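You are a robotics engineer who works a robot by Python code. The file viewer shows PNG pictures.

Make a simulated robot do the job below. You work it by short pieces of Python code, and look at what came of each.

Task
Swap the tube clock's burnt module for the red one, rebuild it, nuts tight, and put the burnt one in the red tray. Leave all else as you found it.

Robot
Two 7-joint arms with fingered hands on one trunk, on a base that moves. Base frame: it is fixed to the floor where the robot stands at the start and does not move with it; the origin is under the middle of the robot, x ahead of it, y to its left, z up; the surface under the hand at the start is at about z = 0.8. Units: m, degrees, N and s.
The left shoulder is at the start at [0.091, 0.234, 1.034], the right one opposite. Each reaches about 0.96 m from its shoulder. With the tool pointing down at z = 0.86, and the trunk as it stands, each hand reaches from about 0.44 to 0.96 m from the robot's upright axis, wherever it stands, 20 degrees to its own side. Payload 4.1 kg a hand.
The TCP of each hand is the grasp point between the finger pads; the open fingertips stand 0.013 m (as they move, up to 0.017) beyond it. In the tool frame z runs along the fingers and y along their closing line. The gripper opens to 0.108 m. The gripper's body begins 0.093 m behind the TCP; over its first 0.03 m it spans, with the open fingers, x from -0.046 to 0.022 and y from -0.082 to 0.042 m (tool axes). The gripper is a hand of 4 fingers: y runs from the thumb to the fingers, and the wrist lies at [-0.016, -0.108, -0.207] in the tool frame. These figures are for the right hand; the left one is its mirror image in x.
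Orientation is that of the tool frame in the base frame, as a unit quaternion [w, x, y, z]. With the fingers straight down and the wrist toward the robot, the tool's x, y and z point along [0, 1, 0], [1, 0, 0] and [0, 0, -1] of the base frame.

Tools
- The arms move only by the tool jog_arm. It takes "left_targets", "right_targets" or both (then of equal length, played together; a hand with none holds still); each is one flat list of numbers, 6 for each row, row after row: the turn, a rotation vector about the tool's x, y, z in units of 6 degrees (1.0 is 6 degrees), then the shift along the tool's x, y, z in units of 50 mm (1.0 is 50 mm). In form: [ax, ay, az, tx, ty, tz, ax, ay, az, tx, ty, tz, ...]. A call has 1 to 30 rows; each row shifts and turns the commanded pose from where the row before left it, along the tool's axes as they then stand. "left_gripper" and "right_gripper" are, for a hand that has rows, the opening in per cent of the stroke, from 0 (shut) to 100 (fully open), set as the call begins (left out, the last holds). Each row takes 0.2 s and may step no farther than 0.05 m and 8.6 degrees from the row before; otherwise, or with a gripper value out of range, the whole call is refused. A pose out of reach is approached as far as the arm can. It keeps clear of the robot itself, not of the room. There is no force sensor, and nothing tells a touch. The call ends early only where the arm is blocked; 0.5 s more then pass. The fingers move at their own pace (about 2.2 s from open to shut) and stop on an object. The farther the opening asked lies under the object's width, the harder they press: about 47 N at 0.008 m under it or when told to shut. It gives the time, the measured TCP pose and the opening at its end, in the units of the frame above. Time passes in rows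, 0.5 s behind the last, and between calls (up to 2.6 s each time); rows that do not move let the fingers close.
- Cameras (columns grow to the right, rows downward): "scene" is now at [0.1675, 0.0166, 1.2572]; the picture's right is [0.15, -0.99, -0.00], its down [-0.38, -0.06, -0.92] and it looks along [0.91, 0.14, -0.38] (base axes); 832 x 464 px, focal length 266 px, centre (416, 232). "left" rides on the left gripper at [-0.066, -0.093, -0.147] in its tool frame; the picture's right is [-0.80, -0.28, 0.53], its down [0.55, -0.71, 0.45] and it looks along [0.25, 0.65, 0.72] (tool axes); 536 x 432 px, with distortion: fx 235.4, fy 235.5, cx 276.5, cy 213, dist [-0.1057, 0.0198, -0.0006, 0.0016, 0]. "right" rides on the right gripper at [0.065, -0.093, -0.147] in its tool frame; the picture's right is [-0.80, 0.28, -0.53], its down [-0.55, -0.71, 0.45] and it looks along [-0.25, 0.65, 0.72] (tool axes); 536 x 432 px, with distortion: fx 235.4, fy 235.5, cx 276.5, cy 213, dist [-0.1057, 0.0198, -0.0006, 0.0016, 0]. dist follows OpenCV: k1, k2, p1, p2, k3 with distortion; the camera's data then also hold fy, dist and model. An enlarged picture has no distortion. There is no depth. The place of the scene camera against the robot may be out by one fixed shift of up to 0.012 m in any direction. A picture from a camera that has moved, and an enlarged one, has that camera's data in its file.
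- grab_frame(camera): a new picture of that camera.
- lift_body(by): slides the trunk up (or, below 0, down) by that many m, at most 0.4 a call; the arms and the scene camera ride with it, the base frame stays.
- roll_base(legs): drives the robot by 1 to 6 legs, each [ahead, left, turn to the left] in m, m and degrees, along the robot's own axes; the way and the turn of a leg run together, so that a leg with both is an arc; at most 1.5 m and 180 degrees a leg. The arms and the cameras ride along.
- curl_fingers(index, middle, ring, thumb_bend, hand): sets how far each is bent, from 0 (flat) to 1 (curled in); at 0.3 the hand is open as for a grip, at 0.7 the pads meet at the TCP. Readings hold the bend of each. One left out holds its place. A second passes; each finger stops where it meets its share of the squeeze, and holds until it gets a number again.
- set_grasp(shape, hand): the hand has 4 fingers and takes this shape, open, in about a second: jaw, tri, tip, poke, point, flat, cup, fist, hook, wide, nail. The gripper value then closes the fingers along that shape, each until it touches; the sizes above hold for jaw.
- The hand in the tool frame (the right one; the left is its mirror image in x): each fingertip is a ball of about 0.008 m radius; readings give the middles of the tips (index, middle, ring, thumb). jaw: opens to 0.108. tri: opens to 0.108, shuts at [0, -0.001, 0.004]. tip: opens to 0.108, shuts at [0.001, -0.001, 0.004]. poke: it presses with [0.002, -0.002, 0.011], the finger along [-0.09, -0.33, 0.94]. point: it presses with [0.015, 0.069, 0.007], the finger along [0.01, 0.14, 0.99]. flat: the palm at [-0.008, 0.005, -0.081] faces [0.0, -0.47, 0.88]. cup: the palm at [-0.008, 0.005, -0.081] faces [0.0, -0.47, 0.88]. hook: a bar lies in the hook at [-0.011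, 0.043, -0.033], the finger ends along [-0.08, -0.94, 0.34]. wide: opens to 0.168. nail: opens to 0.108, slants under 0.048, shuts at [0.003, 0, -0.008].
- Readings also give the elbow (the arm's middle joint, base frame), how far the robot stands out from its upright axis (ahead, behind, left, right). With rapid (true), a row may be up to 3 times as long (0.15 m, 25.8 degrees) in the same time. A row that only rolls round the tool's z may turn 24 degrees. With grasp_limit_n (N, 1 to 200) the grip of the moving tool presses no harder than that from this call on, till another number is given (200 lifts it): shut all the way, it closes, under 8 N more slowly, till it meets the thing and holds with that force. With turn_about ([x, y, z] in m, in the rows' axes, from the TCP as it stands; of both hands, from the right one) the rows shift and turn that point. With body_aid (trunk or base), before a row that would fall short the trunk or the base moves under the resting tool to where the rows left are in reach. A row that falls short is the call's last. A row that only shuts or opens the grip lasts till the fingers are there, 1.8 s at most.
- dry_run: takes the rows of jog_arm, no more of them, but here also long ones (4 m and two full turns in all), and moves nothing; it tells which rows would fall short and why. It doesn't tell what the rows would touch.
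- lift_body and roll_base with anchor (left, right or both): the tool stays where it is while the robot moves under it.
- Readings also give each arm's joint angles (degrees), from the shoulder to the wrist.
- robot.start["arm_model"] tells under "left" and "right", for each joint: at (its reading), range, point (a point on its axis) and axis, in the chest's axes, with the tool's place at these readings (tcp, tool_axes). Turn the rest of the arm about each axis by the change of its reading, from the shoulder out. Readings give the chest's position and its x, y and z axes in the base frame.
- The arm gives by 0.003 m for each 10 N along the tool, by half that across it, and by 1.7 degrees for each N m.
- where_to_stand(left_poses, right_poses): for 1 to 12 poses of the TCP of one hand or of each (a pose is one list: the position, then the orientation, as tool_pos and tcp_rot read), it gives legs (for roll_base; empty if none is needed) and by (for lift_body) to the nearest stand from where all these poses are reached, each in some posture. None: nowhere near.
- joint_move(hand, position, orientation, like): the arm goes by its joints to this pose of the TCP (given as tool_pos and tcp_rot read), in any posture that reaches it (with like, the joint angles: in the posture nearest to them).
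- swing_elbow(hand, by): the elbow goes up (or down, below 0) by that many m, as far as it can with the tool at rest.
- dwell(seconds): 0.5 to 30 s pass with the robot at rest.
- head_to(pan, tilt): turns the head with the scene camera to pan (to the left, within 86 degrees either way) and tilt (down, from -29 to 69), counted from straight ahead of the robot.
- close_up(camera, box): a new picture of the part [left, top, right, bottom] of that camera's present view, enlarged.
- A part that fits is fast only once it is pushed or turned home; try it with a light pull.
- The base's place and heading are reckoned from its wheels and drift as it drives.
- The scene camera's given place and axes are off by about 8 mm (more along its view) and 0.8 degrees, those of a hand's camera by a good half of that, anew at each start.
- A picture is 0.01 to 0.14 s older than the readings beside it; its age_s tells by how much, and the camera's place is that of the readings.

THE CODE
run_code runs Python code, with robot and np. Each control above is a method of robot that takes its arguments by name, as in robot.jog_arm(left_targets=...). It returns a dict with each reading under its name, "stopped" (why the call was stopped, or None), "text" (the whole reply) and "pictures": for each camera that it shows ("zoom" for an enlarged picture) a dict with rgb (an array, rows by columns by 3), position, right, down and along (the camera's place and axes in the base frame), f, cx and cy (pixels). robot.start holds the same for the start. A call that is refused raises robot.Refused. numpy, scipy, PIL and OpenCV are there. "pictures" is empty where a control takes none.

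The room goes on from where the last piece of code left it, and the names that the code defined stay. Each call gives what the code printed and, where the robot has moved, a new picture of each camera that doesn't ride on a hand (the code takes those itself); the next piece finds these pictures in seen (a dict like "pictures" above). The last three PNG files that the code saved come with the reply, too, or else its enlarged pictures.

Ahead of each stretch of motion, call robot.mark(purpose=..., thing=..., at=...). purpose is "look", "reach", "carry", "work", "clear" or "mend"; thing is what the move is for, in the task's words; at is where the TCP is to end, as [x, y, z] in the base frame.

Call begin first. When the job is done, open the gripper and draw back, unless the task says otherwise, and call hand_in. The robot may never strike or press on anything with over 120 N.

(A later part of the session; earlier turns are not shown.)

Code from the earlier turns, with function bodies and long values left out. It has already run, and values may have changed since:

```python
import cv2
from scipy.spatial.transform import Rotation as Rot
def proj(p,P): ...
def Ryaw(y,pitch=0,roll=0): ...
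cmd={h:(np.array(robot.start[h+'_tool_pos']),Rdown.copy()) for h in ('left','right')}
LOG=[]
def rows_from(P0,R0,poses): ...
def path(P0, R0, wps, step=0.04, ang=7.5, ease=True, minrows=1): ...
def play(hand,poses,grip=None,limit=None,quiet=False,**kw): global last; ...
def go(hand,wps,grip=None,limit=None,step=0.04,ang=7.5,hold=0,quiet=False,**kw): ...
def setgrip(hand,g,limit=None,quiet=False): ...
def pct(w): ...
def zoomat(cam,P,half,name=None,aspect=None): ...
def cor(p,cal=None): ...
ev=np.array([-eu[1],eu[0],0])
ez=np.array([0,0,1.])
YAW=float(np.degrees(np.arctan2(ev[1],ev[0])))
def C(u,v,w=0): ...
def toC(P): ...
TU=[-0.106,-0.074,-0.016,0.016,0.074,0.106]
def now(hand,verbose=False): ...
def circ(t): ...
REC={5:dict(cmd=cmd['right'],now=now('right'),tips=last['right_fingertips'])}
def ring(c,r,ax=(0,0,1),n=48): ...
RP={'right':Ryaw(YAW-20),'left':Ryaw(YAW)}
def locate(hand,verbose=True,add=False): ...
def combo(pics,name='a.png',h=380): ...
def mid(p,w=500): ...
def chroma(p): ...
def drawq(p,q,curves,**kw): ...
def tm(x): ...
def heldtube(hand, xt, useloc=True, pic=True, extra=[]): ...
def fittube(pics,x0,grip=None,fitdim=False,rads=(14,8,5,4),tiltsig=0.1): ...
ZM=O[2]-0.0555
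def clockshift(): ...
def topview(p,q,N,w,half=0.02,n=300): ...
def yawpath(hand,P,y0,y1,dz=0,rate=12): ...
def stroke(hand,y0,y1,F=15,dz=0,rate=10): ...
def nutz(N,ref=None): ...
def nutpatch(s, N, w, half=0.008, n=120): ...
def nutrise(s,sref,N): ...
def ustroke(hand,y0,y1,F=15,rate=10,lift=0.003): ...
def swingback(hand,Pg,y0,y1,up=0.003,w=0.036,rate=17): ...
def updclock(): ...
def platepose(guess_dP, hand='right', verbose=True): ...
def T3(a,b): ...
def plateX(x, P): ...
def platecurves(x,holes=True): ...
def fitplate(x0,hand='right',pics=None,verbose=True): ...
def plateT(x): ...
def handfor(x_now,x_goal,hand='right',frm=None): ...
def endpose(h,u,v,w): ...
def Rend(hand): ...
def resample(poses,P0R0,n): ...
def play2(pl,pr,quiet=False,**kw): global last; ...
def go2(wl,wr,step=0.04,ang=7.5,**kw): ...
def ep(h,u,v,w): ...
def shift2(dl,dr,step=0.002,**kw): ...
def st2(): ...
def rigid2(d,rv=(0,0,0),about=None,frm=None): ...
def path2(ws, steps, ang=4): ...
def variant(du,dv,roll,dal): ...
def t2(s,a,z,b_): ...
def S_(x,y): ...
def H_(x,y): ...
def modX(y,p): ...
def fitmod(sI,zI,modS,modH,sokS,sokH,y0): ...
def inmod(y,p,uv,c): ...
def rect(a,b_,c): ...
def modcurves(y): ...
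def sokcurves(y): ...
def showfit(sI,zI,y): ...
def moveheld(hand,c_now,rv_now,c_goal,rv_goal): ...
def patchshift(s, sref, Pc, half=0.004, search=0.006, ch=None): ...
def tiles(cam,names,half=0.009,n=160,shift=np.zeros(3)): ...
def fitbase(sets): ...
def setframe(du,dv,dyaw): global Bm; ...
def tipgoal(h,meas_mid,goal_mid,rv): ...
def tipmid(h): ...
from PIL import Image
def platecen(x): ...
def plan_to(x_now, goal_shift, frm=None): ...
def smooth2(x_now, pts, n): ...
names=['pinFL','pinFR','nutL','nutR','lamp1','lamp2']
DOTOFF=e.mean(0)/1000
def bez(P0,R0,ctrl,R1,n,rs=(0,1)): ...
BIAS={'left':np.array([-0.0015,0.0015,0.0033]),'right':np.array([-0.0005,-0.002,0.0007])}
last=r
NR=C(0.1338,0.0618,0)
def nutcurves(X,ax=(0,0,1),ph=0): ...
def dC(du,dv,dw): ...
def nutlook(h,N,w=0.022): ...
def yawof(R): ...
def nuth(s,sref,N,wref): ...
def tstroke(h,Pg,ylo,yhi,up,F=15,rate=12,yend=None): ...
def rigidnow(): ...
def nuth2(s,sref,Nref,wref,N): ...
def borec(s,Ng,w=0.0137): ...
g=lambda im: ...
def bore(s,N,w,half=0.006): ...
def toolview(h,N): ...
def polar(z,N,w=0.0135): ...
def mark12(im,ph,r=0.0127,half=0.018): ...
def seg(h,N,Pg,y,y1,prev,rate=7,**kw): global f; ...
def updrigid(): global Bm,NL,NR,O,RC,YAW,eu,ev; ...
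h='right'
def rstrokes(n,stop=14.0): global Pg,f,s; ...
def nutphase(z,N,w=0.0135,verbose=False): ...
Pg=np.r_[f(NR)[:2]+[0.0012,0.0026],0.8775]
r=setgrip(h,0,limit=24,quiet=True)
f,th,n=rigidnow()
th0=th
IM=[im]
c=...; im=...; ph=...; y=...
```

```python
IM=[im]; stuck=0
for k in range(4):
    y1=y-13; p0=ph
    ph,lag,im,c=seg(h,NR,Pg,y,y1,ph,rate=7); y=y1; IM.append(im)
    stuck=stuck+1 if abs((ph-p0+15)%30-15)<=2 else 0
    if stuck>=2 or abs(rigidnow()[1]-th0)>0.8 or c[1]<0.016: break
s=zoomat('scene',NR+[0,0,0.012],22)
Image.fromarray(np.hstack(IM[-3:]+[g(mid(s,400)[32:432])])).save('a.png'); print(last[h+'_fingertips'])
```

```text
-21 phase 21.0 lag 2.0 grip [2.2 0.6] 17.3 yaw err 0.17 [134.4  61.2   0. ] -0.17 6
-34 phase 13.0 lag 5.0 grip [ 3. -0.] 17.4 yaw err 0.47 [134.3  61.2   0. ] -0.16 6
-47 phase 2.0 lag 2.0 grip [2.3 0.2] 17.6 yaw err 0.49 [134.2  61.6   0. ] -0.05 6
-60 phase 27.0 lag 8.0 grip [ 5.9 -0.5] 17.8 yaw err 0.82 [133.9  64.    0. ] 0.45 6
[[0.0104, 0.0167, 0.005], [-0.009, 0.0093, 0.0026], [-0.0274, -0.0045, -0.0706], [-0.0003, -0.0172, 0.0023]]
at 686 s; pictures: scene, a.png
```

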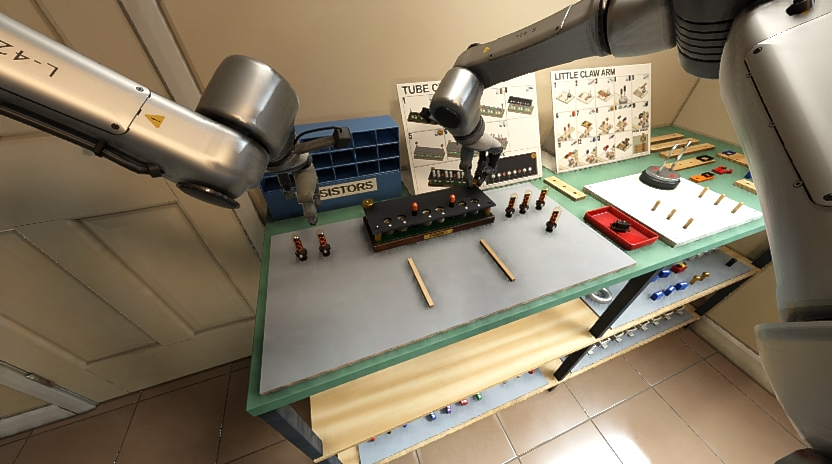

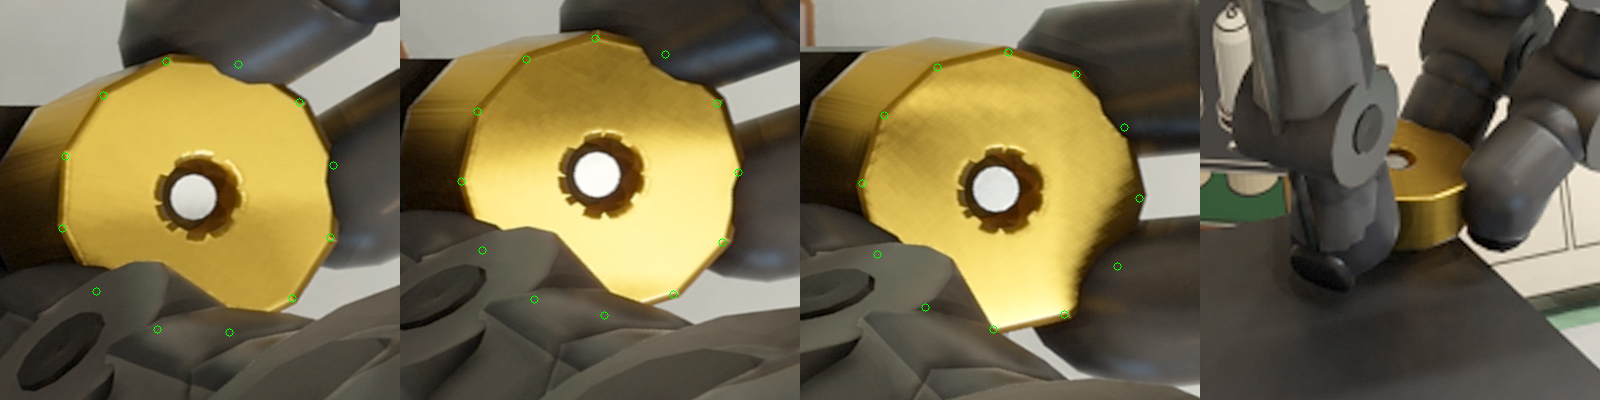

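```python
Pg=np.r_[f(NR)[:2]+[0.0010,0.0026],0.8772]
swingback(h,Pg,y,-20,up=0.002,w=0.037,rate=14)
r=setgrip(h,0,limit=30,quiet=True); c=circ(r[h+'_fingertips']); print('grip',np.round(c[0]*1000,1),round(c[1]*1000,1),r[h+'_fingertips'],r[h+'_tool_pos'])
f,th,n=rigidnow(); th0=th; ph,im=nutphase(toolview(h,f(NR)),f(NR)); print(ph,th); IM=[im]; y=-20; stuck=0
if 0.016<c[1]<0.02:
    for k in range(4):
        y1=y-10; p0=ph
        ph,lag,im,c=seg(h,NR,Pg,y,y1,ph,rate=5); y=y1; IM.append(im)
        stuck=stuck+1 if abs((ph-p0+15)%30-15)<=1 else 0
        if stuck>=3 or abs(rigidnow()[1]-th0)>0.8 or c[1]<0.016 or abs(c[0][0])>0.0055: break
s=zoomat('scene',NR+[0,0,0.012],22)
Image.fromarray(np.hstack(IM[-3:]+[g(mid(s,400)[32:432])])).save('a.png'); print(last[h+'_fingertips'])
```

```text
grip [-1.3  0. ] 17.1 [[0.0098, 0.0131, 0.0042], [-0.0091, 0.0153, 0.0041], [-0.0276, -0.0067, -0.0658], [-0.0006, -0.0171, 0.0036]] [0.7205, -0.2372, 0.8775]
29.0 0.44261096861470167
-30 phase 29.0 lag 10.0 grip [ 2.1 -0. ] 17.1 yaw err 0.3 [134.   63.9   0. ] 0.44 6
-40 phase 27.0 lag 8.0 grip [ 1.6 -0.3] 16.7 yaw err 0.25 [134.   64.1   0. ] 0.45 6
-50 phase 24.0 lag 7.0 grip [ 2.  -0.6] 16.8 yaw err 0.42 [133.8  64.2   0. ] 0.48 6
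-60 phase 23.0 lag 9.0 grip [ 5.1 -1. ] 17.2 yaw err 0.65 [133.6  66.8   0. ] 1.03 6
[[0.0088, 0.0158, 0.0049], [-0.0089, 0.0089, 0.0033], [-0.0277, -0.0044, -0.0717], [-0.0001, -0.0173, 0.0022]]
at 695 s; pictures: scene, a.png
```

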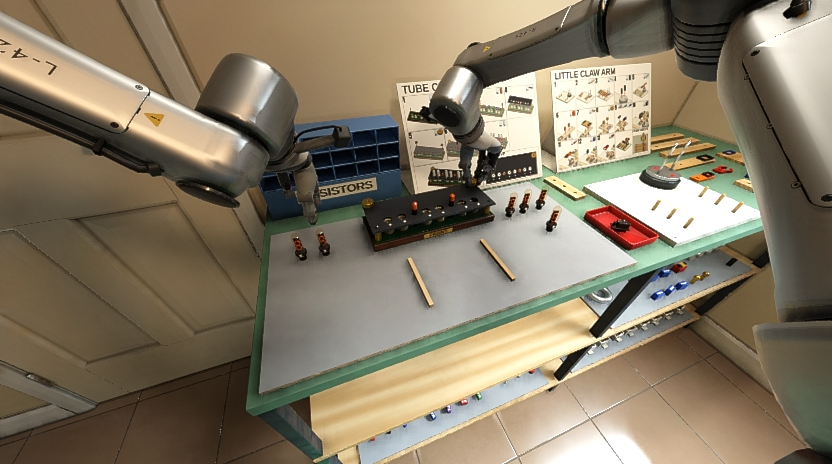

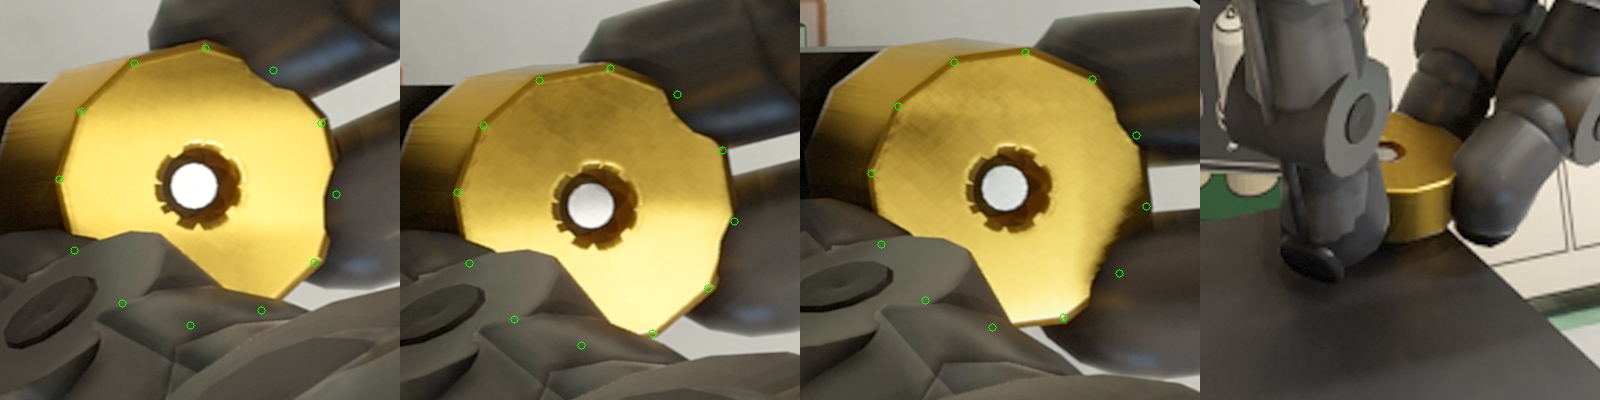

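```python
print({h:yawof(RP[h]) for h in RP},YAW)
for i in range(6):
    print(i,'pulled at cmd',REC[i]['cmd'][0],round(yawof(REC[i]['cmd'][1]),1),'park',REC[i]['park'][0],round(yawof(REC[i]['park'][1]),1),REC[i].get('xt'))
```

```text
{'right': np.float64(-7.202947674177835), 'left': np.float64(12.62127745281094)} 12.585273230773522
0 pulled at cmd [ 0.6105 -0.0177  0.8974] 12.6 park [0.5693 0.1629 0.8557] 12.6 [ 0.0001 -0.0001  0.0411]
1 pulled at cmd [ 0.6173 -0.0483  0.8978] 12.6 park [0.5792 0.119  0.8561] 12.6 [ 0.0005 -0.0016  0.0422]
2 pulled at cmd [ 0.6299 -0.1056  0.9006] 12.6 park [ 0.5919 -0.3956  0.859 ] -7.2 [ 0.0026 -0.0015  0.0419]
3 pulled at cmd [ 0.6375 -0.1353  0.9017] 12.8 park [ 0.6579 -0.3175  0.8593] -7.2 [ 0.0012 -0.0009  0.0403]
4 pulled at cmd [ 0.6501 -0.1917  0.9027] 12.8 park [ 0.6679 -0.3614  0.861 ] -7.2 [ 0.001  -0.0007  0.042 ]
5 pulled at cmd [ 0.6566 -0.2212  0.9021] 12.8 park [ 0.6786 -0.4061  0.8592] -7.2 None
at 695 s; pictures: none, as the robot has not moved
```

```python
h='right'; P0,R0=cmd[h]
DB={'right':np.array([0,0.0015,-0.0005]),'left':np.array([0.001,0,-0.001])}
H=REC[2]['park'][0]*[1,1,0]+[0,0,0.914]+DB[h]*[1,1,0]
ps=[(P0,R0)]*3+bez(P0,R0,[P0+[0,0,0.075],H+[0,0,0.04],H],RP[h],12,rs=(0.12,0.95))
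print([np.round(toC(p[0])*1000).astype(int).tolist() for p in ps])
robot.mark(purpose='reach',thing='tube 3',at=[float(a) for a in REC[2]['park'][0]])
play(h,ps,grip=pct(0.035),quiet=True)
updrigid()
a,zs=tiles('scene',names); Image.fromarray(a).resize((1440,240)).save('b.png')
def standtube(h,i,pic=True):
    P2,R2=now(h); c=REC[i]['park'][0]*[1,1,0]+[0,0,ZM]
    a=zoomat(h,c+[0,0,0.025],55); s=zoomat('scene',c+[0,0,0.025],45); qa=cor(a); qs=cor(s)
    x,dim,n,res=fittube([(a,qa),(s,qs)],np.r_[c,0,0],rads=(20,10,5,4),tiltsig=0.003)
    print('tube',i,'foot',x[:3],'vs park cmd',np.round((x[:3]-c)*1000,1),'rel TCP',np.round((x[:3]-P2)*1000,1),'TCP-cmd',np.round((P2-cmd[h][0])*1000,1),n,round(res,2))
    ex=[ring(x[:3]+[0,0,0.058],0.009),x[:3]+[0,0,0.071]]
    if pic: combo([drawq(a,qa,tm(x)+ex,gain=1.3),drawq(s,qs,tm(x)+ex,crop=(216,0,616,464),gain=1.3)],h=464)
    return x,P2,(a,qa,s,qs)
x,P2,pp=standtube(h,2)
```

```text
[[132, 66, 4], [132, 66, 4], [132, 66, 4], [132, 65, 13], [138, 57, 30], [150, 42, 45], [164, 25, 55], [178, 6, 61], [193, -13, 65], [208, -32, 66], [223, -51, 66], [238, -70, 62], [250, -85, 56], [258, -94, 47], [259, -96, 40]]
clock moved [1.17 2.93 0.  ] 1.16
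tube 2 foot [ 0.5898 -0.3944  0.8171] vs park cmd [-2.2  1.2 -1. ] rel TCP [ -1.7   3.6 -97.9] TCP-cmd [-0.5 -3.9  1.1] [18, 64] 0.35
at 700 s; pictures: scene, b.png, a.png
```

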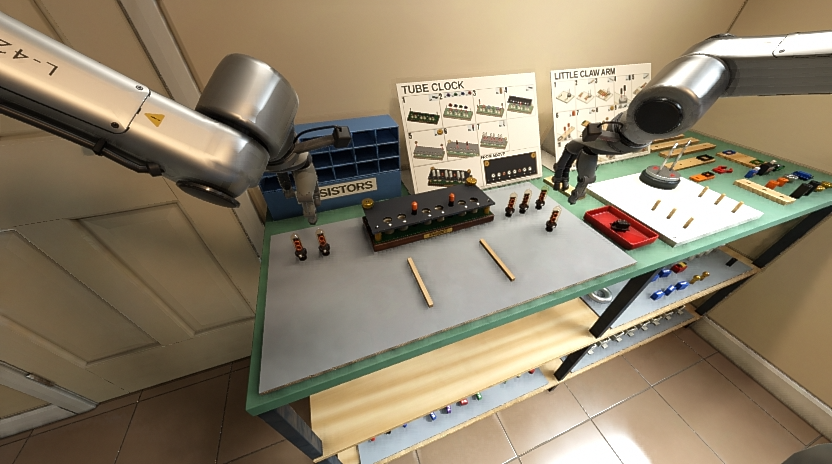

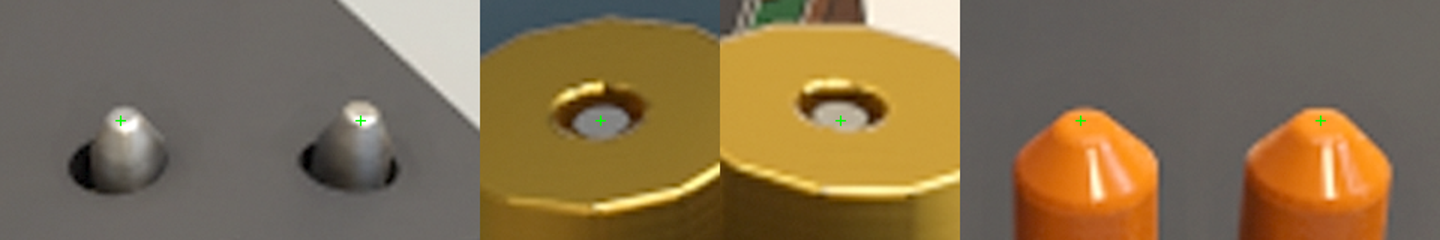

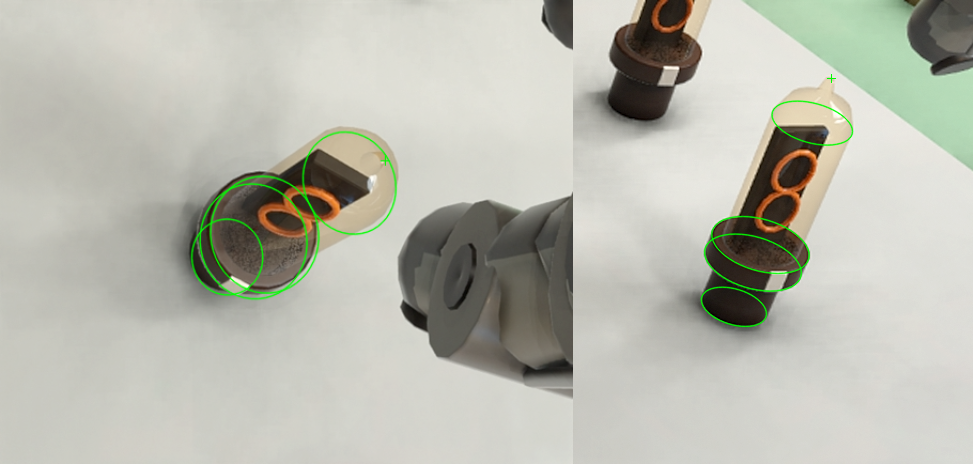

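```python
def keyang(p,q,x):
    # yaw (deg) of the tube's front as the white key shows it; equals YAW when the key faces the front dot
    ax=np.array([x[3],x[4],1.]); ax/=np.linalg.norm(ax); a=np.radians(np.arange(-70,70.1,0.5))
    d=-np.c_[np.cos(a),np.sin(a),0*a]; d-=np.outer(d@ax,ax); val=0
    for hh in (0.0168,0.018,0.0192):
        uv=(proj(q,x[:3]+hh*ax+0.0121*d)-0.5).astype(np.float32); val=val+cv2.remap(p['rgb'].min(2).astype(np.float32),uv[None,:,0],uv[None,:,1],cv2.INTER_LINEAR)[0]/3
    view=q['position']-x[:3]; view[2]=0; view/=np.linalg.norm(view); val=val*((d@view)>0.3)
    k=np.convolve(val,np.ones(30)/30,'same').argmax(); w=np.clip(val-0.55*val[max(0,k-15):k+15].max(),0,None)*(np.abs(np.arange(len(a))-k)<30)
    return round(float(np.degrees((w*a).sum()/w.sum())),1),int(val[k])
print('key',keyang(pp[0],pp[1],x),keyang(pp[2],pp[3],x))
def takegrip(h,i,rel,P2):
    P,R=cmd[h]; T=P+[rel[0],rel[1],ZM+0.041-P2[2]]
    go(h,[(np.r_[T[:2],P[2]-0.012],R,0.012),(T,R,0.016)],quiet=True)
    r=setgrip(h,0,limit=20,quiet=True); c=circ(r[h+'_fingertips']); print('grip',np.round(c[0]*1000,1),round(c[1]*1000,1),r[h+'_fingertips'],r[h+'_tool_pos'])
    return c
c=takegrip(h,2,[-0.0012,0.0035],P2)
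x,xt,pp,(P2,R2)=heldtube(h,np.array([0,0,0.0415]),useloc=False)
print('key',keyang(pp[0],pp[1],x),keyang(pp[2],pp[3],x))
print([ (r['clock'],np.round(circ(r[hh+'_fingertips'])[1]*1000,1)) for hh,c_,r in LOG if r['clock']<80 and r.get(hh+'_shape')=='tri' and circ(r[hh+'_fingertips'])[1]<0.02])
```

```text
key (21.8, 149) (-6.5, 152)
grip [2.3 0.3] 14.4 [[0.0104, 0.0122, 0.0056], [-0.0097, 0.0083, 0.0028], [-0.0273, -0.0065, -0.0624], [-0.0001, -0.0139, 0.0037]] [0.59, -0.3942, 0.8586]
tube foot [ 0.5884 -0.3939  0.8185] C [ 254.7 -107.4  -55.2] lean uv [-1.6  2.4] tool [ 0.5 -2.  40.5] [25, 63] 0.36
key (-10.1, 133) (-8.8, 144)
[(7.5, np.float64(15.1)), (8.8, np.float64(13.9)), (10.3, np.float64(13.8)), (12.4, np.float64(13.8)), (13.3, np.float64(13.8)), (14.0, np.float64(13.8)), (20.7, np.float64(15.5)), (22.6, np.float64(13.9)), (25.5, np.float64(14.1)), (32.3, np.float64(14.5)), (34.2, np.float64(13.7)), (37.3, np.float64(13.7)), (46.7, np.float64(13.9)), (48.6, np.float64(13.9)), (51.5, np.float64(13.7)), (58.5, np.float64(13.9)), (60.4, np.float64(13.8)), (63.3, np.float64(14.1)), (70.2, np.float64(14.8)), (72.3, np.float64(14.1)), (75.6, np.float64(14.2))]
at 703 s; pictures: scene, a.png
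```

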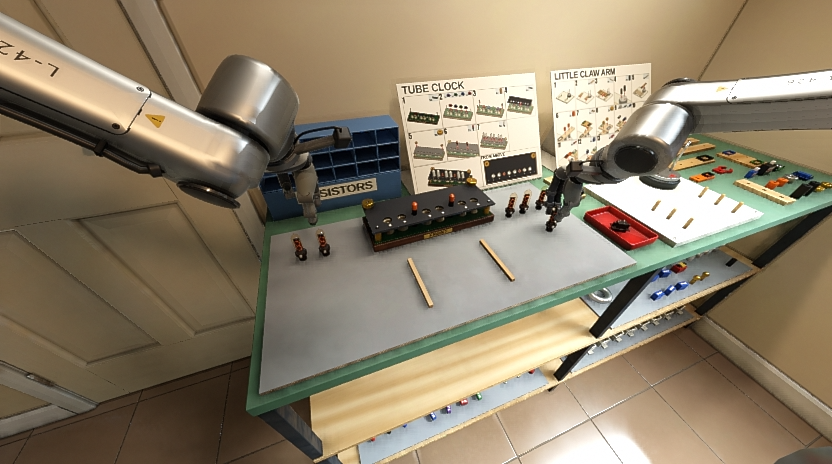

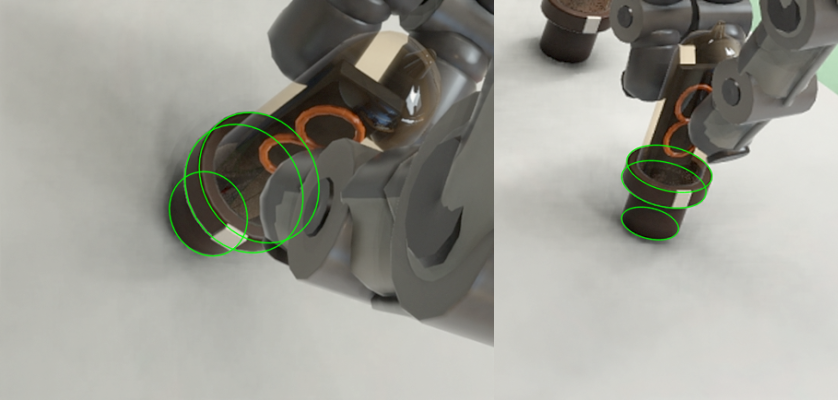

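```python
BIAS['right']=np.array([-0.0006,-0.0033,0.0018]); BIAS['left']=np.array([-0.0027,0.001,0.004])
def carrytube(h,i,xt,dyaw,n=None,wf=0.006):
    P0,R0=cmd[h]; R1=Ryaw(YAW+dyaw); H=C(TU[i],0,wf)-R1@xt-BIAS[h]
    top=0.992; L=np.linalg.norm((H-P0)[:2]); n=n or int(9+L/0.04)
    ps=bez(P0,R0,[np.r_[P0[:2],top-0.02],np.r_[P0[:2],top],np.r_[H[:2],top]-0.02*ev,np.r_[H[:2],top-0.01],H],R1,n,rs=(0.2,0.8))
    print([np.round(toC(p[0]+p[1]@xt+BIAS[h])*1000).astype(int).tolist() for p in ps])
    return ps
ps=carrytube(h,2,np.array([0.0005,-0.0005,0.041]),1.0)
print(robot.dry_run(right_targets=rows_from(*cmd[h],ps))['text'][:60])
```

```text
[[254, -106, -43], [254, -106, -20], [248, -104, 8], [234, -99, 33], [211, -92, 49], [185, -83, 58], [158, -73, 64], [131, -64, 67], [104, -54, 69], [77, -43, 68], [50, -33, 66], [24, -21, 61], [-1, -10, 51], [-14, -2, 32], [-16, 0, 15], [-16, 0, 6]]
every row is in reach
right fingertips at the last pose, as
at 703 s; pictures: scene
```

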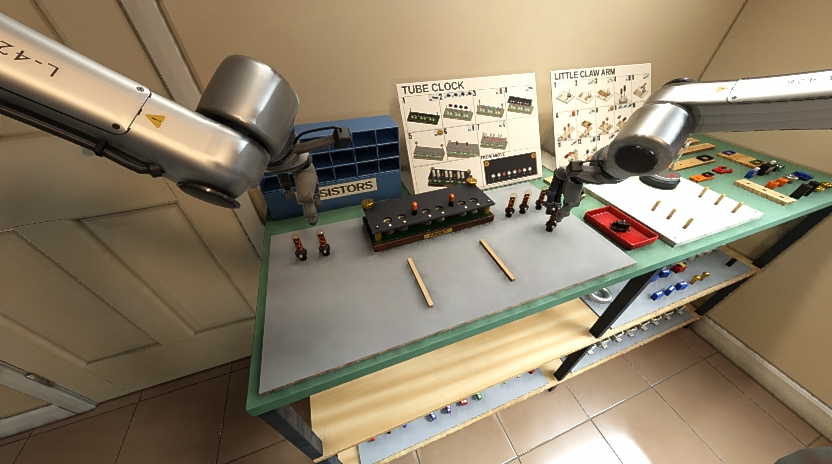

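```python
robot.mark(purpose='carry',thing='tube 3',at=[float(a) for a in C(TU[2],0,0.027)])
r=play(h,ps,quiet=True); print(circ(r[h+'_fingertips']))
def holes(i): return [ring(C(TU[i]+DOTOFF[0],DOTOFF[1],0),0.0095),C(TU[i],0,0)]
x,xt,pp,(P2,R2)=heldtube(h,np.array([0.0005,-0.0005,0.041]),extra=holes(2))
print('key',keyang(pp[0],pp[1],x),keyang(pp[2],pp[3],x),'YAW',YAW)
```

```text
(array([0.0021, 0.0015]), np.float64(0.01358945111230816))
locate right [0, 1, 2, 3, 4, 5] corr [-0.7  0.3 -0.1] [-0.    0.01  0.03] res 0.3 C [-16.7   1.3  46.2] vs cmd [-0.1 -1.9  1. ]
tube foot [ 0.6263 -0.1035  0.8787] C [-18.4  -1.7   5.1] lean uv [-1.3  4.5] tool [ 1.7 -3.  41.1] [60, 79] 0.48
key (13.4, 167) (12.2, 183) YAW 13.741641504022402
at 707 s; pictures: scene, a.png
```

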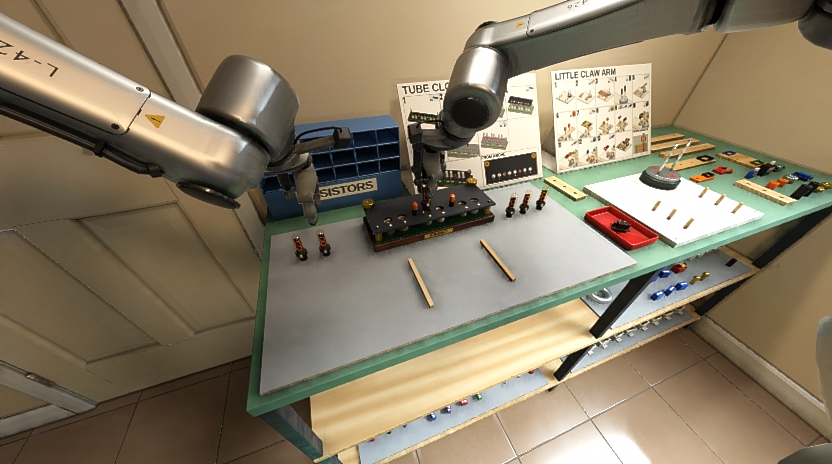

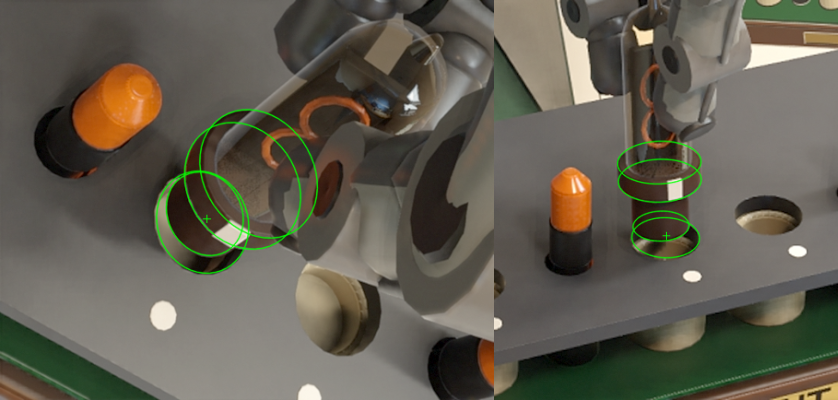

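```python
def alignpose(h,i,x,wf,dkey=0,gain=1.0):
    ax=np.array([x[3]*gain,x[4]*gain,1.]); ax/=np.linalg.norm(ax); k=np.cross(ax,ez)
    dR=Rot.from_rotvec([0,0,np.radians(dkey)]).as_matrix()@Rot.from_rotvec(k).as_matrix()
    P,R=cmd[h]; foot=x[:3]-BIAS[h]; T=C(TU[i]+0.35*DOTOFF[0],0.35*DOTOFF[1],wf)-BIAS[h]
    return T+dR@(P-foot),dR@R
def glass(x):
    ax=np.array([x[3],x[4],1.]); ax/=np.linalg.norm(ax); return [ring(x[:3]+0.058*ax,0.009,ax),x[:3]+0.070*ax]
def lookheld(h,i,xt):
    x,xt,pp,(P2,R2)=heldtube(h,xt,pic=False); a,qa,s,qs=pp
    ks=(keyang(a,qa,x),keyang(s,qs,x)); print('key',ks,'YAW',round(YAW,1))
    cv=tm(x)+holes(i)+glass(x)
    combo([drawq(a,qa,cv,gain=1.5),drawq(s,qs,cv,crop=(266,0,566,400),gain=1.6)],h=560)
    return x,xt,ks
T,RT=alignpose(h,2,x,0.0015,dkey=0.9)
go(h,[(T,RT)],step=0.003,ang=2.5,quiet=True)
x,xt,ks=lookheld(h,2,xt)
```

```text
locate right [0, 1, 2, 3, 4, 5] corr [ 0.3 -0.7 -0.8] [-0.01 -0.01  0.05] res 0.3 C [-13.5  -0.5  43.8] vs cmd [-0.  -2.   2.2]
tube foot [ 0.6278 -0.1051  0.8759] C [-16.5  -0.5   2.2] lean uv [1.1 1.4] tool [ 2.  -3.2 41.5] [56, 70] 0.34
key ((13.9, 174), (13.1, 186)) YAW 13.7
at 708 s; pictures: scene, a.png
```

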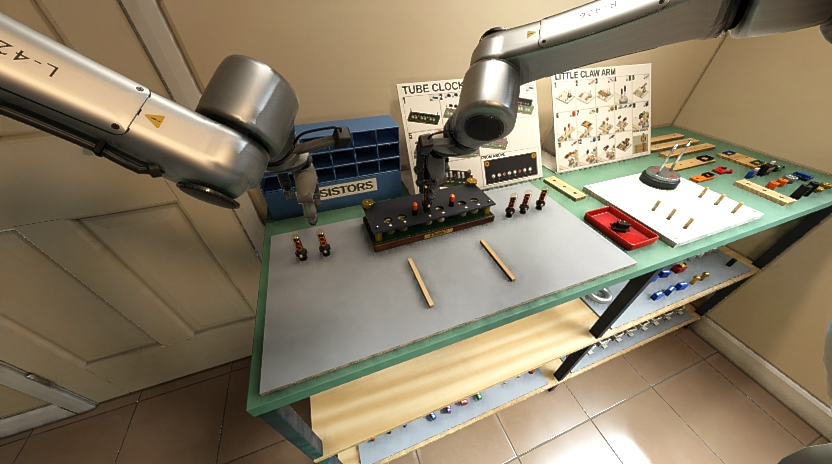

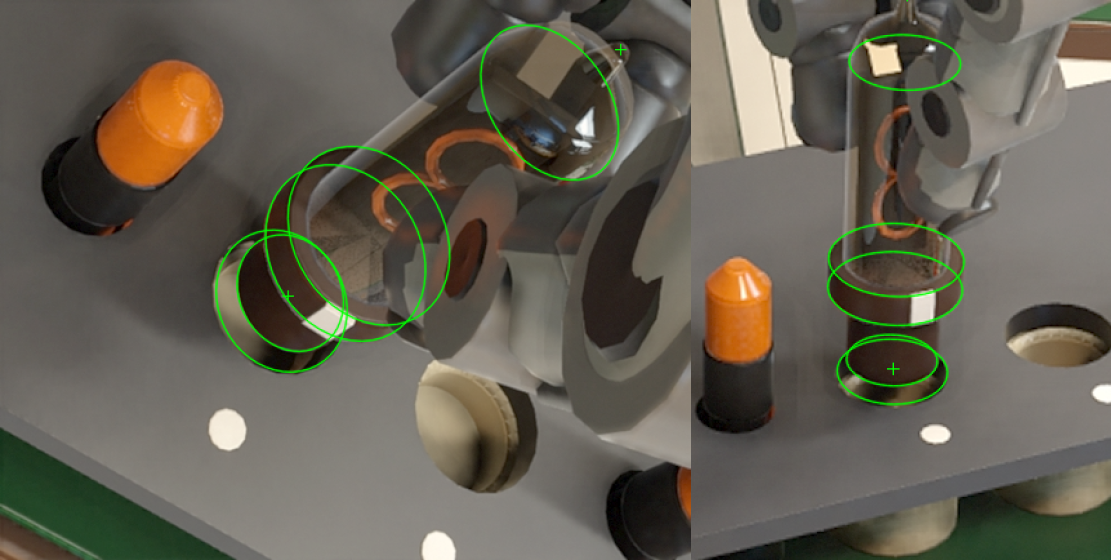

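```python
robot.mark(purpose='work',thing='press tube 3 home',at=[float(a) for a in C(TU[2],0,0.027)])
P,R=cmd[h]; d=dC(0.3,0.2,0)
r=go(h,[(P+d+dC(0,0,-3),R,0.003),(P+d+dC(0,0,-16.2-4),R,0.0035)],quiet=True); print(circ(r[h+'_fingertips']))
x,xt2,ks=lookheld(h,2,xt); clockshift();
```

```text
(array([0.0014, 0.0008]), np.float64(0.01357789976422363))
locate right [0, 1, 2, 3, 4, 5] corr [ 0.3  0.  -0.1] [ 0.01 -0.    0.01] res 0.3 C [-13.5   0.1  27.1] vs cmd [ 0.3 -1.6  5.7]
tube foot [ 0.6279 -0.1054  0.8596] C [-16.2  -0.6 -14.1] lean uv [2.3 2.3] tool [ 1.8 -3.9 41.1] [14, 43] 0.27
key ((13.9, 137), (13.3, 143)) YAW 13.7
clock dots shift uv [(0, [0.0, -0.1]), (1, [0.0, -0.0]), (2, [-0.0, -0.0]), (3, [-0.0, -0.1]), (4, [-0.1, -0.0]), (5, [-0.1, -0.0])]
at 710 s; pictures: scene, a.png
```

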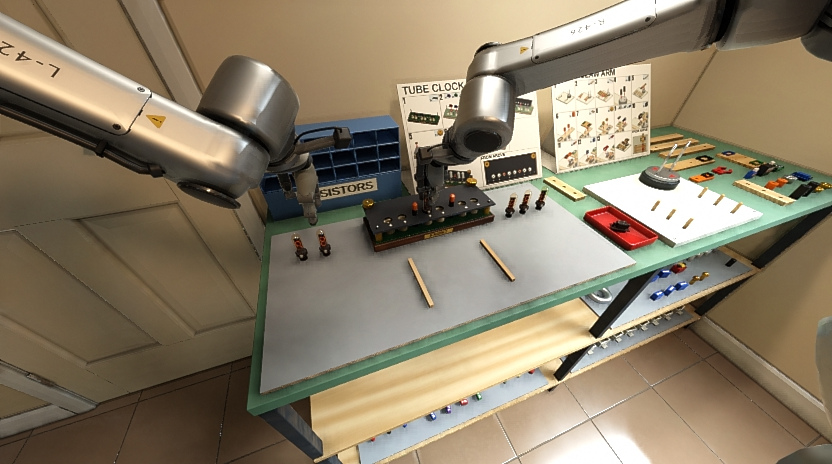

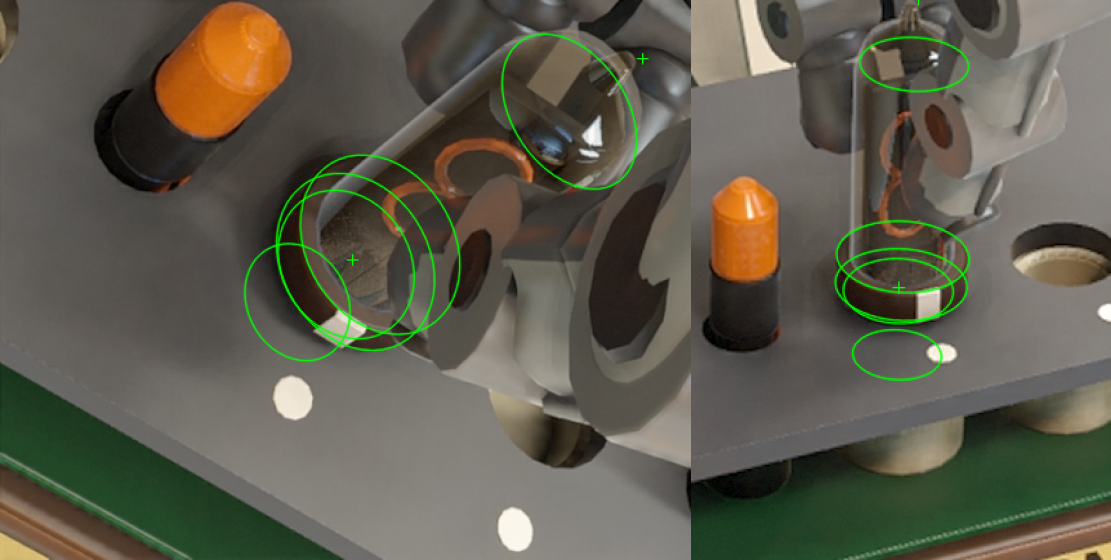

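```python
def keyP(i): return C(TU[i],-0.012,0.004)
def pullcheck(h,i,F=1.5):
    s0=zoomat('scene',keyP(i),20); P,R=cmd[h]
    robot.mark(purpose='work',thing='light pull on tube %d'%(i+1),at=[float(a) for a in P+[0,0,0.009]])
    r=play(h,[(P+[0,0,0.002],R),(P+[0,0,0.0035],R),(P+[0,0,0.004],R),(P+[0,0,0.006],R),(P+[0,0,0.008],R),(P+[0,0,0.0095],R)],grip=0,limit=F,quiet=True)
    c=circ(r[h+'_fingertips']); s1=zoomat('scene',keyP(i),20); P2,R2=locate(h,verbose=False)
    sh=patchshift(s1,s0,keyP(i),half=0.0035,search=0.007)
    print('pull: tube rose',sh,'grip',np.round(c[0]*1000,1),round(c[1]*1000,1),'TCP w',round(toC(P2)[2]*1000,1))
    z=zoomat(h,C(TU[i],0,0.02),50)
    return sh,s0,s1,z
sh,s0,s1,z=pullcheck(h,2)
combo([g(mid(s0,400)),g(mid(s1,400)),g(z['rgb'])],h=464)
```

```text
pull: tube rose (0.0, 0.0, 1.0) grip [ 2.3 -0.7] 15.8 TCP w 31.6
at 711 s; pictures: scene, a.png
```

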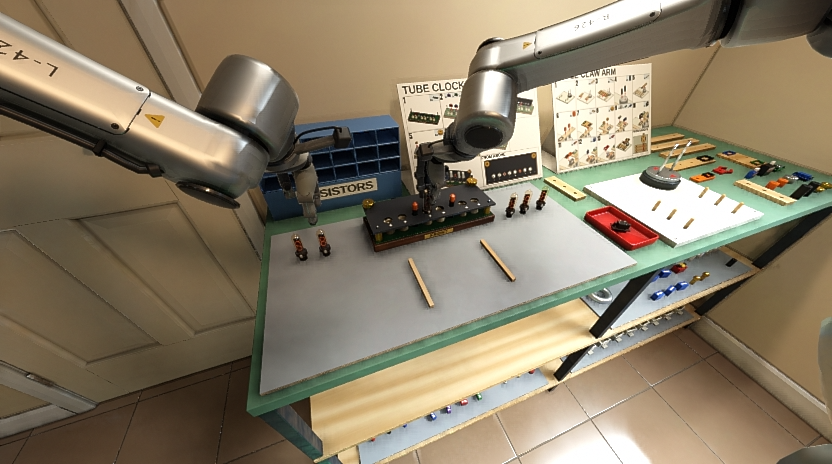

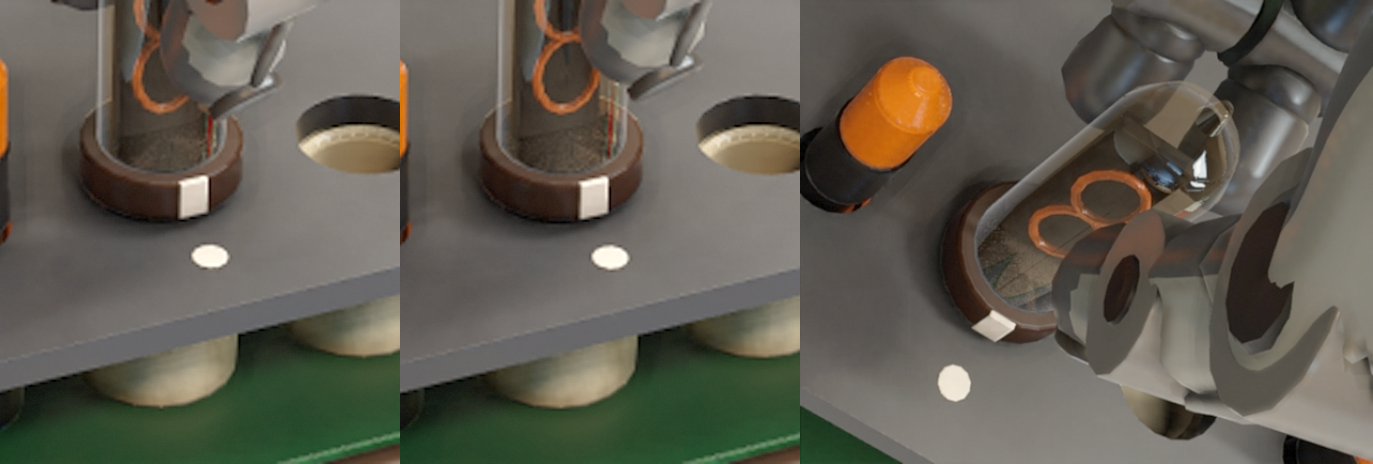

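```python
h='right'
Pn,Rn=now(h,1)
assert np.linalg.norm(Pn-cmd[h][0])<0.008
def totube(h,j,n=None):
    P0,R0=cmd[h]; H=REC[j]['park'][0]*[1,1,0]+[0,0,0.914]+DB[h]*[1,1,0]; L=np.linalg.norm((H-P0)[:2]); n=n or int(7+L/0.04)
    ps=[(P0,R0)]*2+bez(P0,R0,[np.r_[P0[:2],0.975],np.r_[P0[:2],0.99],np.r_[H[:2],0.965],H],RP[h],n,rs=(0.25,0.95))
    print([np.round(toC(p[0])*1000).astype(int).tolist() for p in ps])
    return ps
DB['right']=np.array([-0.001,0.004,0])
ps=totube(h,3)
```

```text
now right [ 0.6293 -0.1078  0.9052] err [ 0.4 -1.6  0.6] rot [ 0.07  0.12 -0.01] C [-13.5   0.2  31.5]
[[-15, 0, 31], [-15, 0, 31], [-15, 0, 42], [-13, 0, 64], [1, -1, 86], [27, -4, 95], [54, -7, 96], [81, -10, 94], [108, -13, 89], [135, -16, 82], [160, -18, 72], [180, -20, 61], [191, -22, 48], [193, -22, 40]]
at 711 s; pictures: none, as the robot has not moved
```

```python
robot.mark(purpose='reach',thing='tube 4',at=[float(a) for a in REC[3]['park'][0]])
play(h,ps,grip=pct(0.035),limit=20,quiet=True)
x,P2,pp=standtube(h,3); print('key',keyang(pp[2],pp[3],x))
s=zoomat('scene',C(TU[2],0,0.025),45); Image.fromarray(g(mid(s,500))).save('b.png')
```

```text
tube 3 foot [ 0.6548 -0.3202  0.8183] vs park cmd [-3.1 -2.7  0.1] rel TCP [ -2.3  -4.  -96.5] TCP-cmd [ 0.1 -2.7  0.8] [33, 73] 0.48
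key (-5.7, 135)
at 716 s; pictures: scene, a.png, b.png
```

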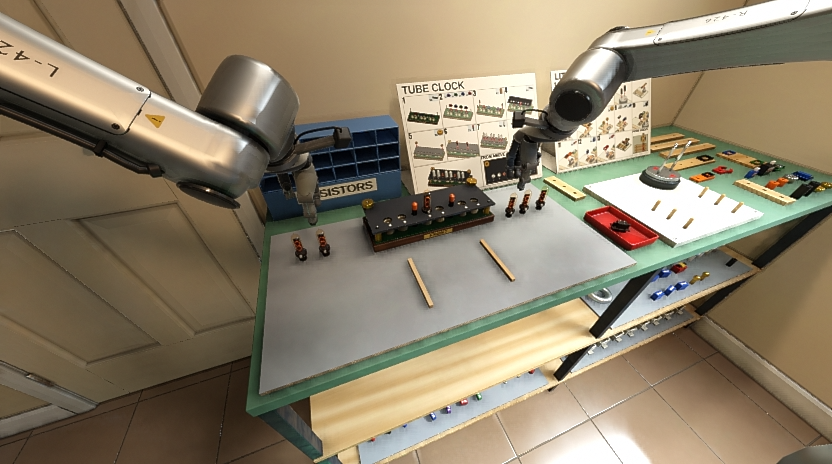

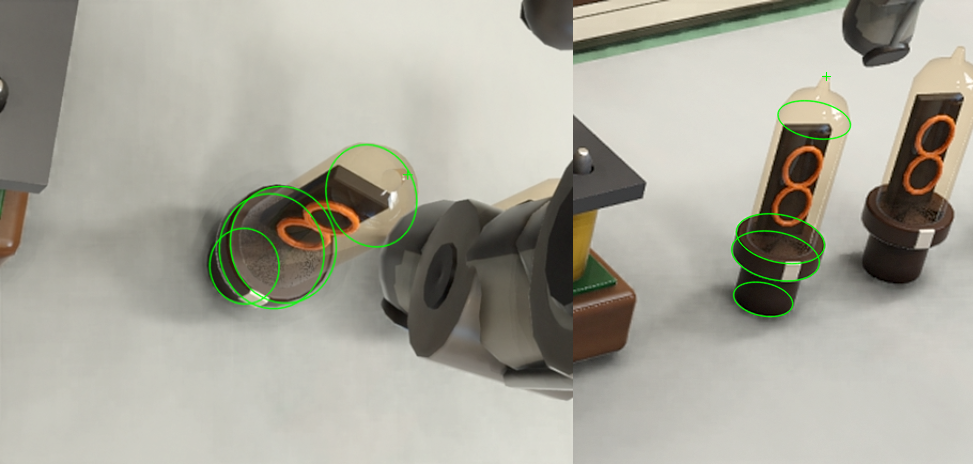

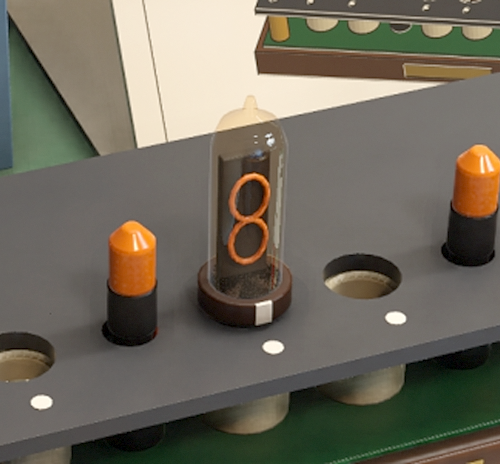

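```python
i=3
c=takegrip(h,i,[-0.0033,-0.004],P2)
assert 0.0128<c[1]<0.016
ps=carrytube(h,i,np.array([0.0008,-0.001,0.041]),0.0)
```

```text
grip [ 1.1 -1.5] 14.6 [[0.0101, 0.0099, 0.0051], [-0.0095, 0.0085, 0.0034], [-0.0272, -0.0069, -0.0606], [-0.0003, -0.016, 0.0028]] [0.6519, -0.3226, 0.8591]
[[198, -28, -43], [197, -28, -20], [194, -28, 8], [183, -27, 34], [162, -26, 53], [136, -23, 63], [108, -20, 68], [80, -17, 68], [53, -12, 64], [28, -6, 52], [17, -2, 31], [16, 0, 15], [16, 0, 6]]
at 719 s; pictures: scene
```

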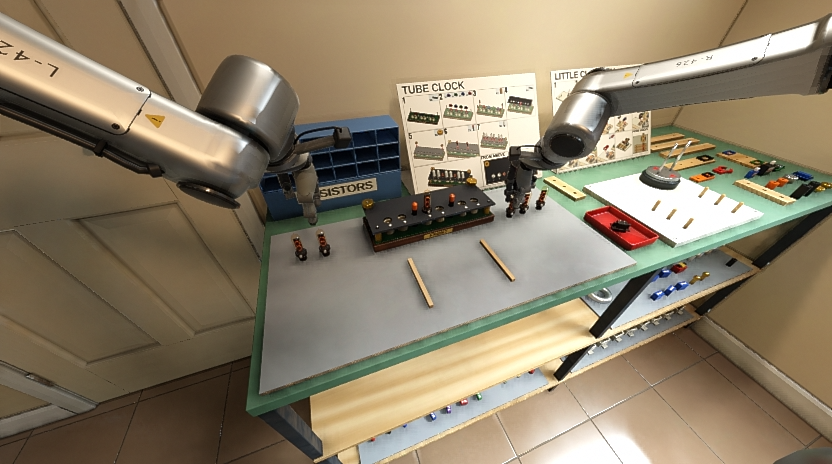

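```python
robot.mark(purpose='carry',thing='tube 4',at=[float(a) for a in C(TU[i],0,0.027)])
r=play(h,ps,quiet=True); print(circ(r[h+'_fingertips']))
x,xt,ks=lookheld(h,i,np.array([0.0008,-0.001,0.041]))
```

```text
(array([0.0013, 0.    ]), np.float64(0.013662388692941913))
locate right [0, 1, 2, 3, 4, 5] corr [ 0.5  0.2 -0.6] [ 0.02 -0.    0.06] res 0.3 C [15.7  1.9 46.1] vs cmd [ 0.  -2.   0.9]
tube foot [ 0.6355 -0.1357  0.8774] C [15.  -0.3  3.7] lean uv [-1.   2.9] tool [ 0.7 -2.2 42.4] [52, 76] 0.5
key ((16.8, 170), (15.5, 182)) YAW 13.7
at 722 s; pictures: scene, a.png
```

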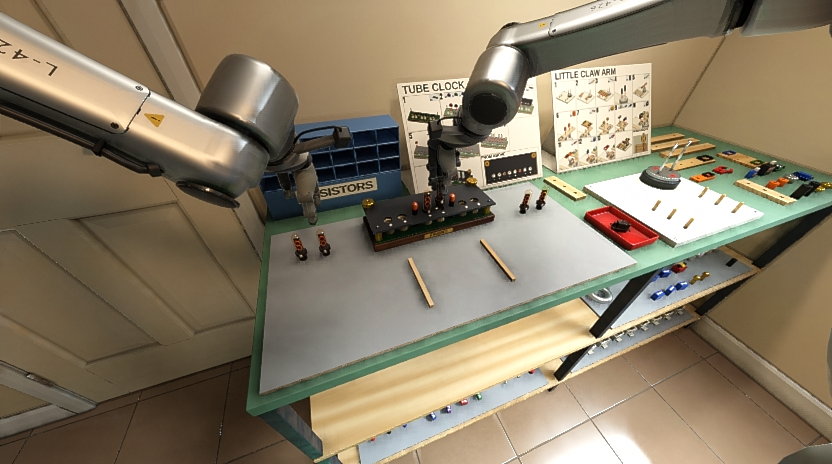

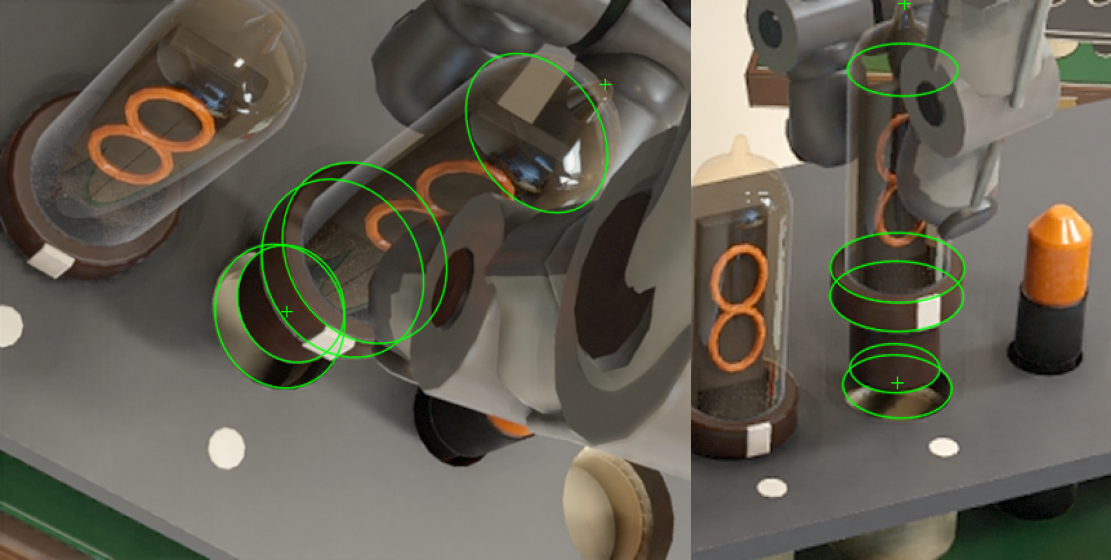

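```python
def insert(h,i,x,ks,gain=0.9,over=0.0042):
    dk=YAW-np.mean([k[0] for k in ks]); assert abs(dk)<12
    T,RT=alignpose(h,i,x,0.0015,dkey=dk,gain=gain); P,R=cmd[h]
    robot.mark(purpose='work',thing='press tube %d home'%(i+1),at=[float(a) for a in C(TU[i],0,0.027)])
    ps=path(P,R,[(T,RT)],0.002,2.0,ease=False,minrows=2)+path(T,RT,[(T-[0,0,0.003],RT,0.002),(T-[0,0,0.0155+over],RT,0.0035)],ease=False)
    r=play(h,ps,quiet=True); print(circ(r[h+'_fingertips']))
    return lookheld(h,i,xt)
x,xt2,ks2=insert(h,i,x,ks); clockshift()
if toC(x[:3])[2]<-0.0128:
    sh,s0,s1,z=pullcheck(h,i)
    combo([g(mid(s0,400)),g(mid(s1,400)),g(z['rgb'])],'b.png',h=464)
```

```text
(array([ 0.001 , -0.0001]), np.float64(0.013475394884358881))
locate right [0, 1, 2, 3, 4, 5] corr [ 0.2 -0.3 -0.5] [-0.03 -0.01  0.02] res 0.3 C [18.1  0.8 28. ] vs cmd [ 1.1 -2.7  4.7]
tube foot [ 0.6362 -0.1373  0.8596] C [ 16.7  -0.  -14.1] lean uv [-0.9  0.2] tool [ 0.6 -3.  42. ] [10, 33] 0.3
key ((13.6, 125), (13.2, 132)) YAW 13.7
clock dots shift uv [(0, [0.1, -0.2]), (1, [0.1, -0.1]), (2, [0.0, -0.1]), (3, [0.0, -0.1]), (4, [-0.1, -0.1]), (5, [-0.1, -0.1])]
pull: tube rose (0.0, 0.0, 1.0) grip [ 1.8 -0.5] 15.1 TCP w 33.9
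at 726 s; pictures: scene, a.png, b.png
```

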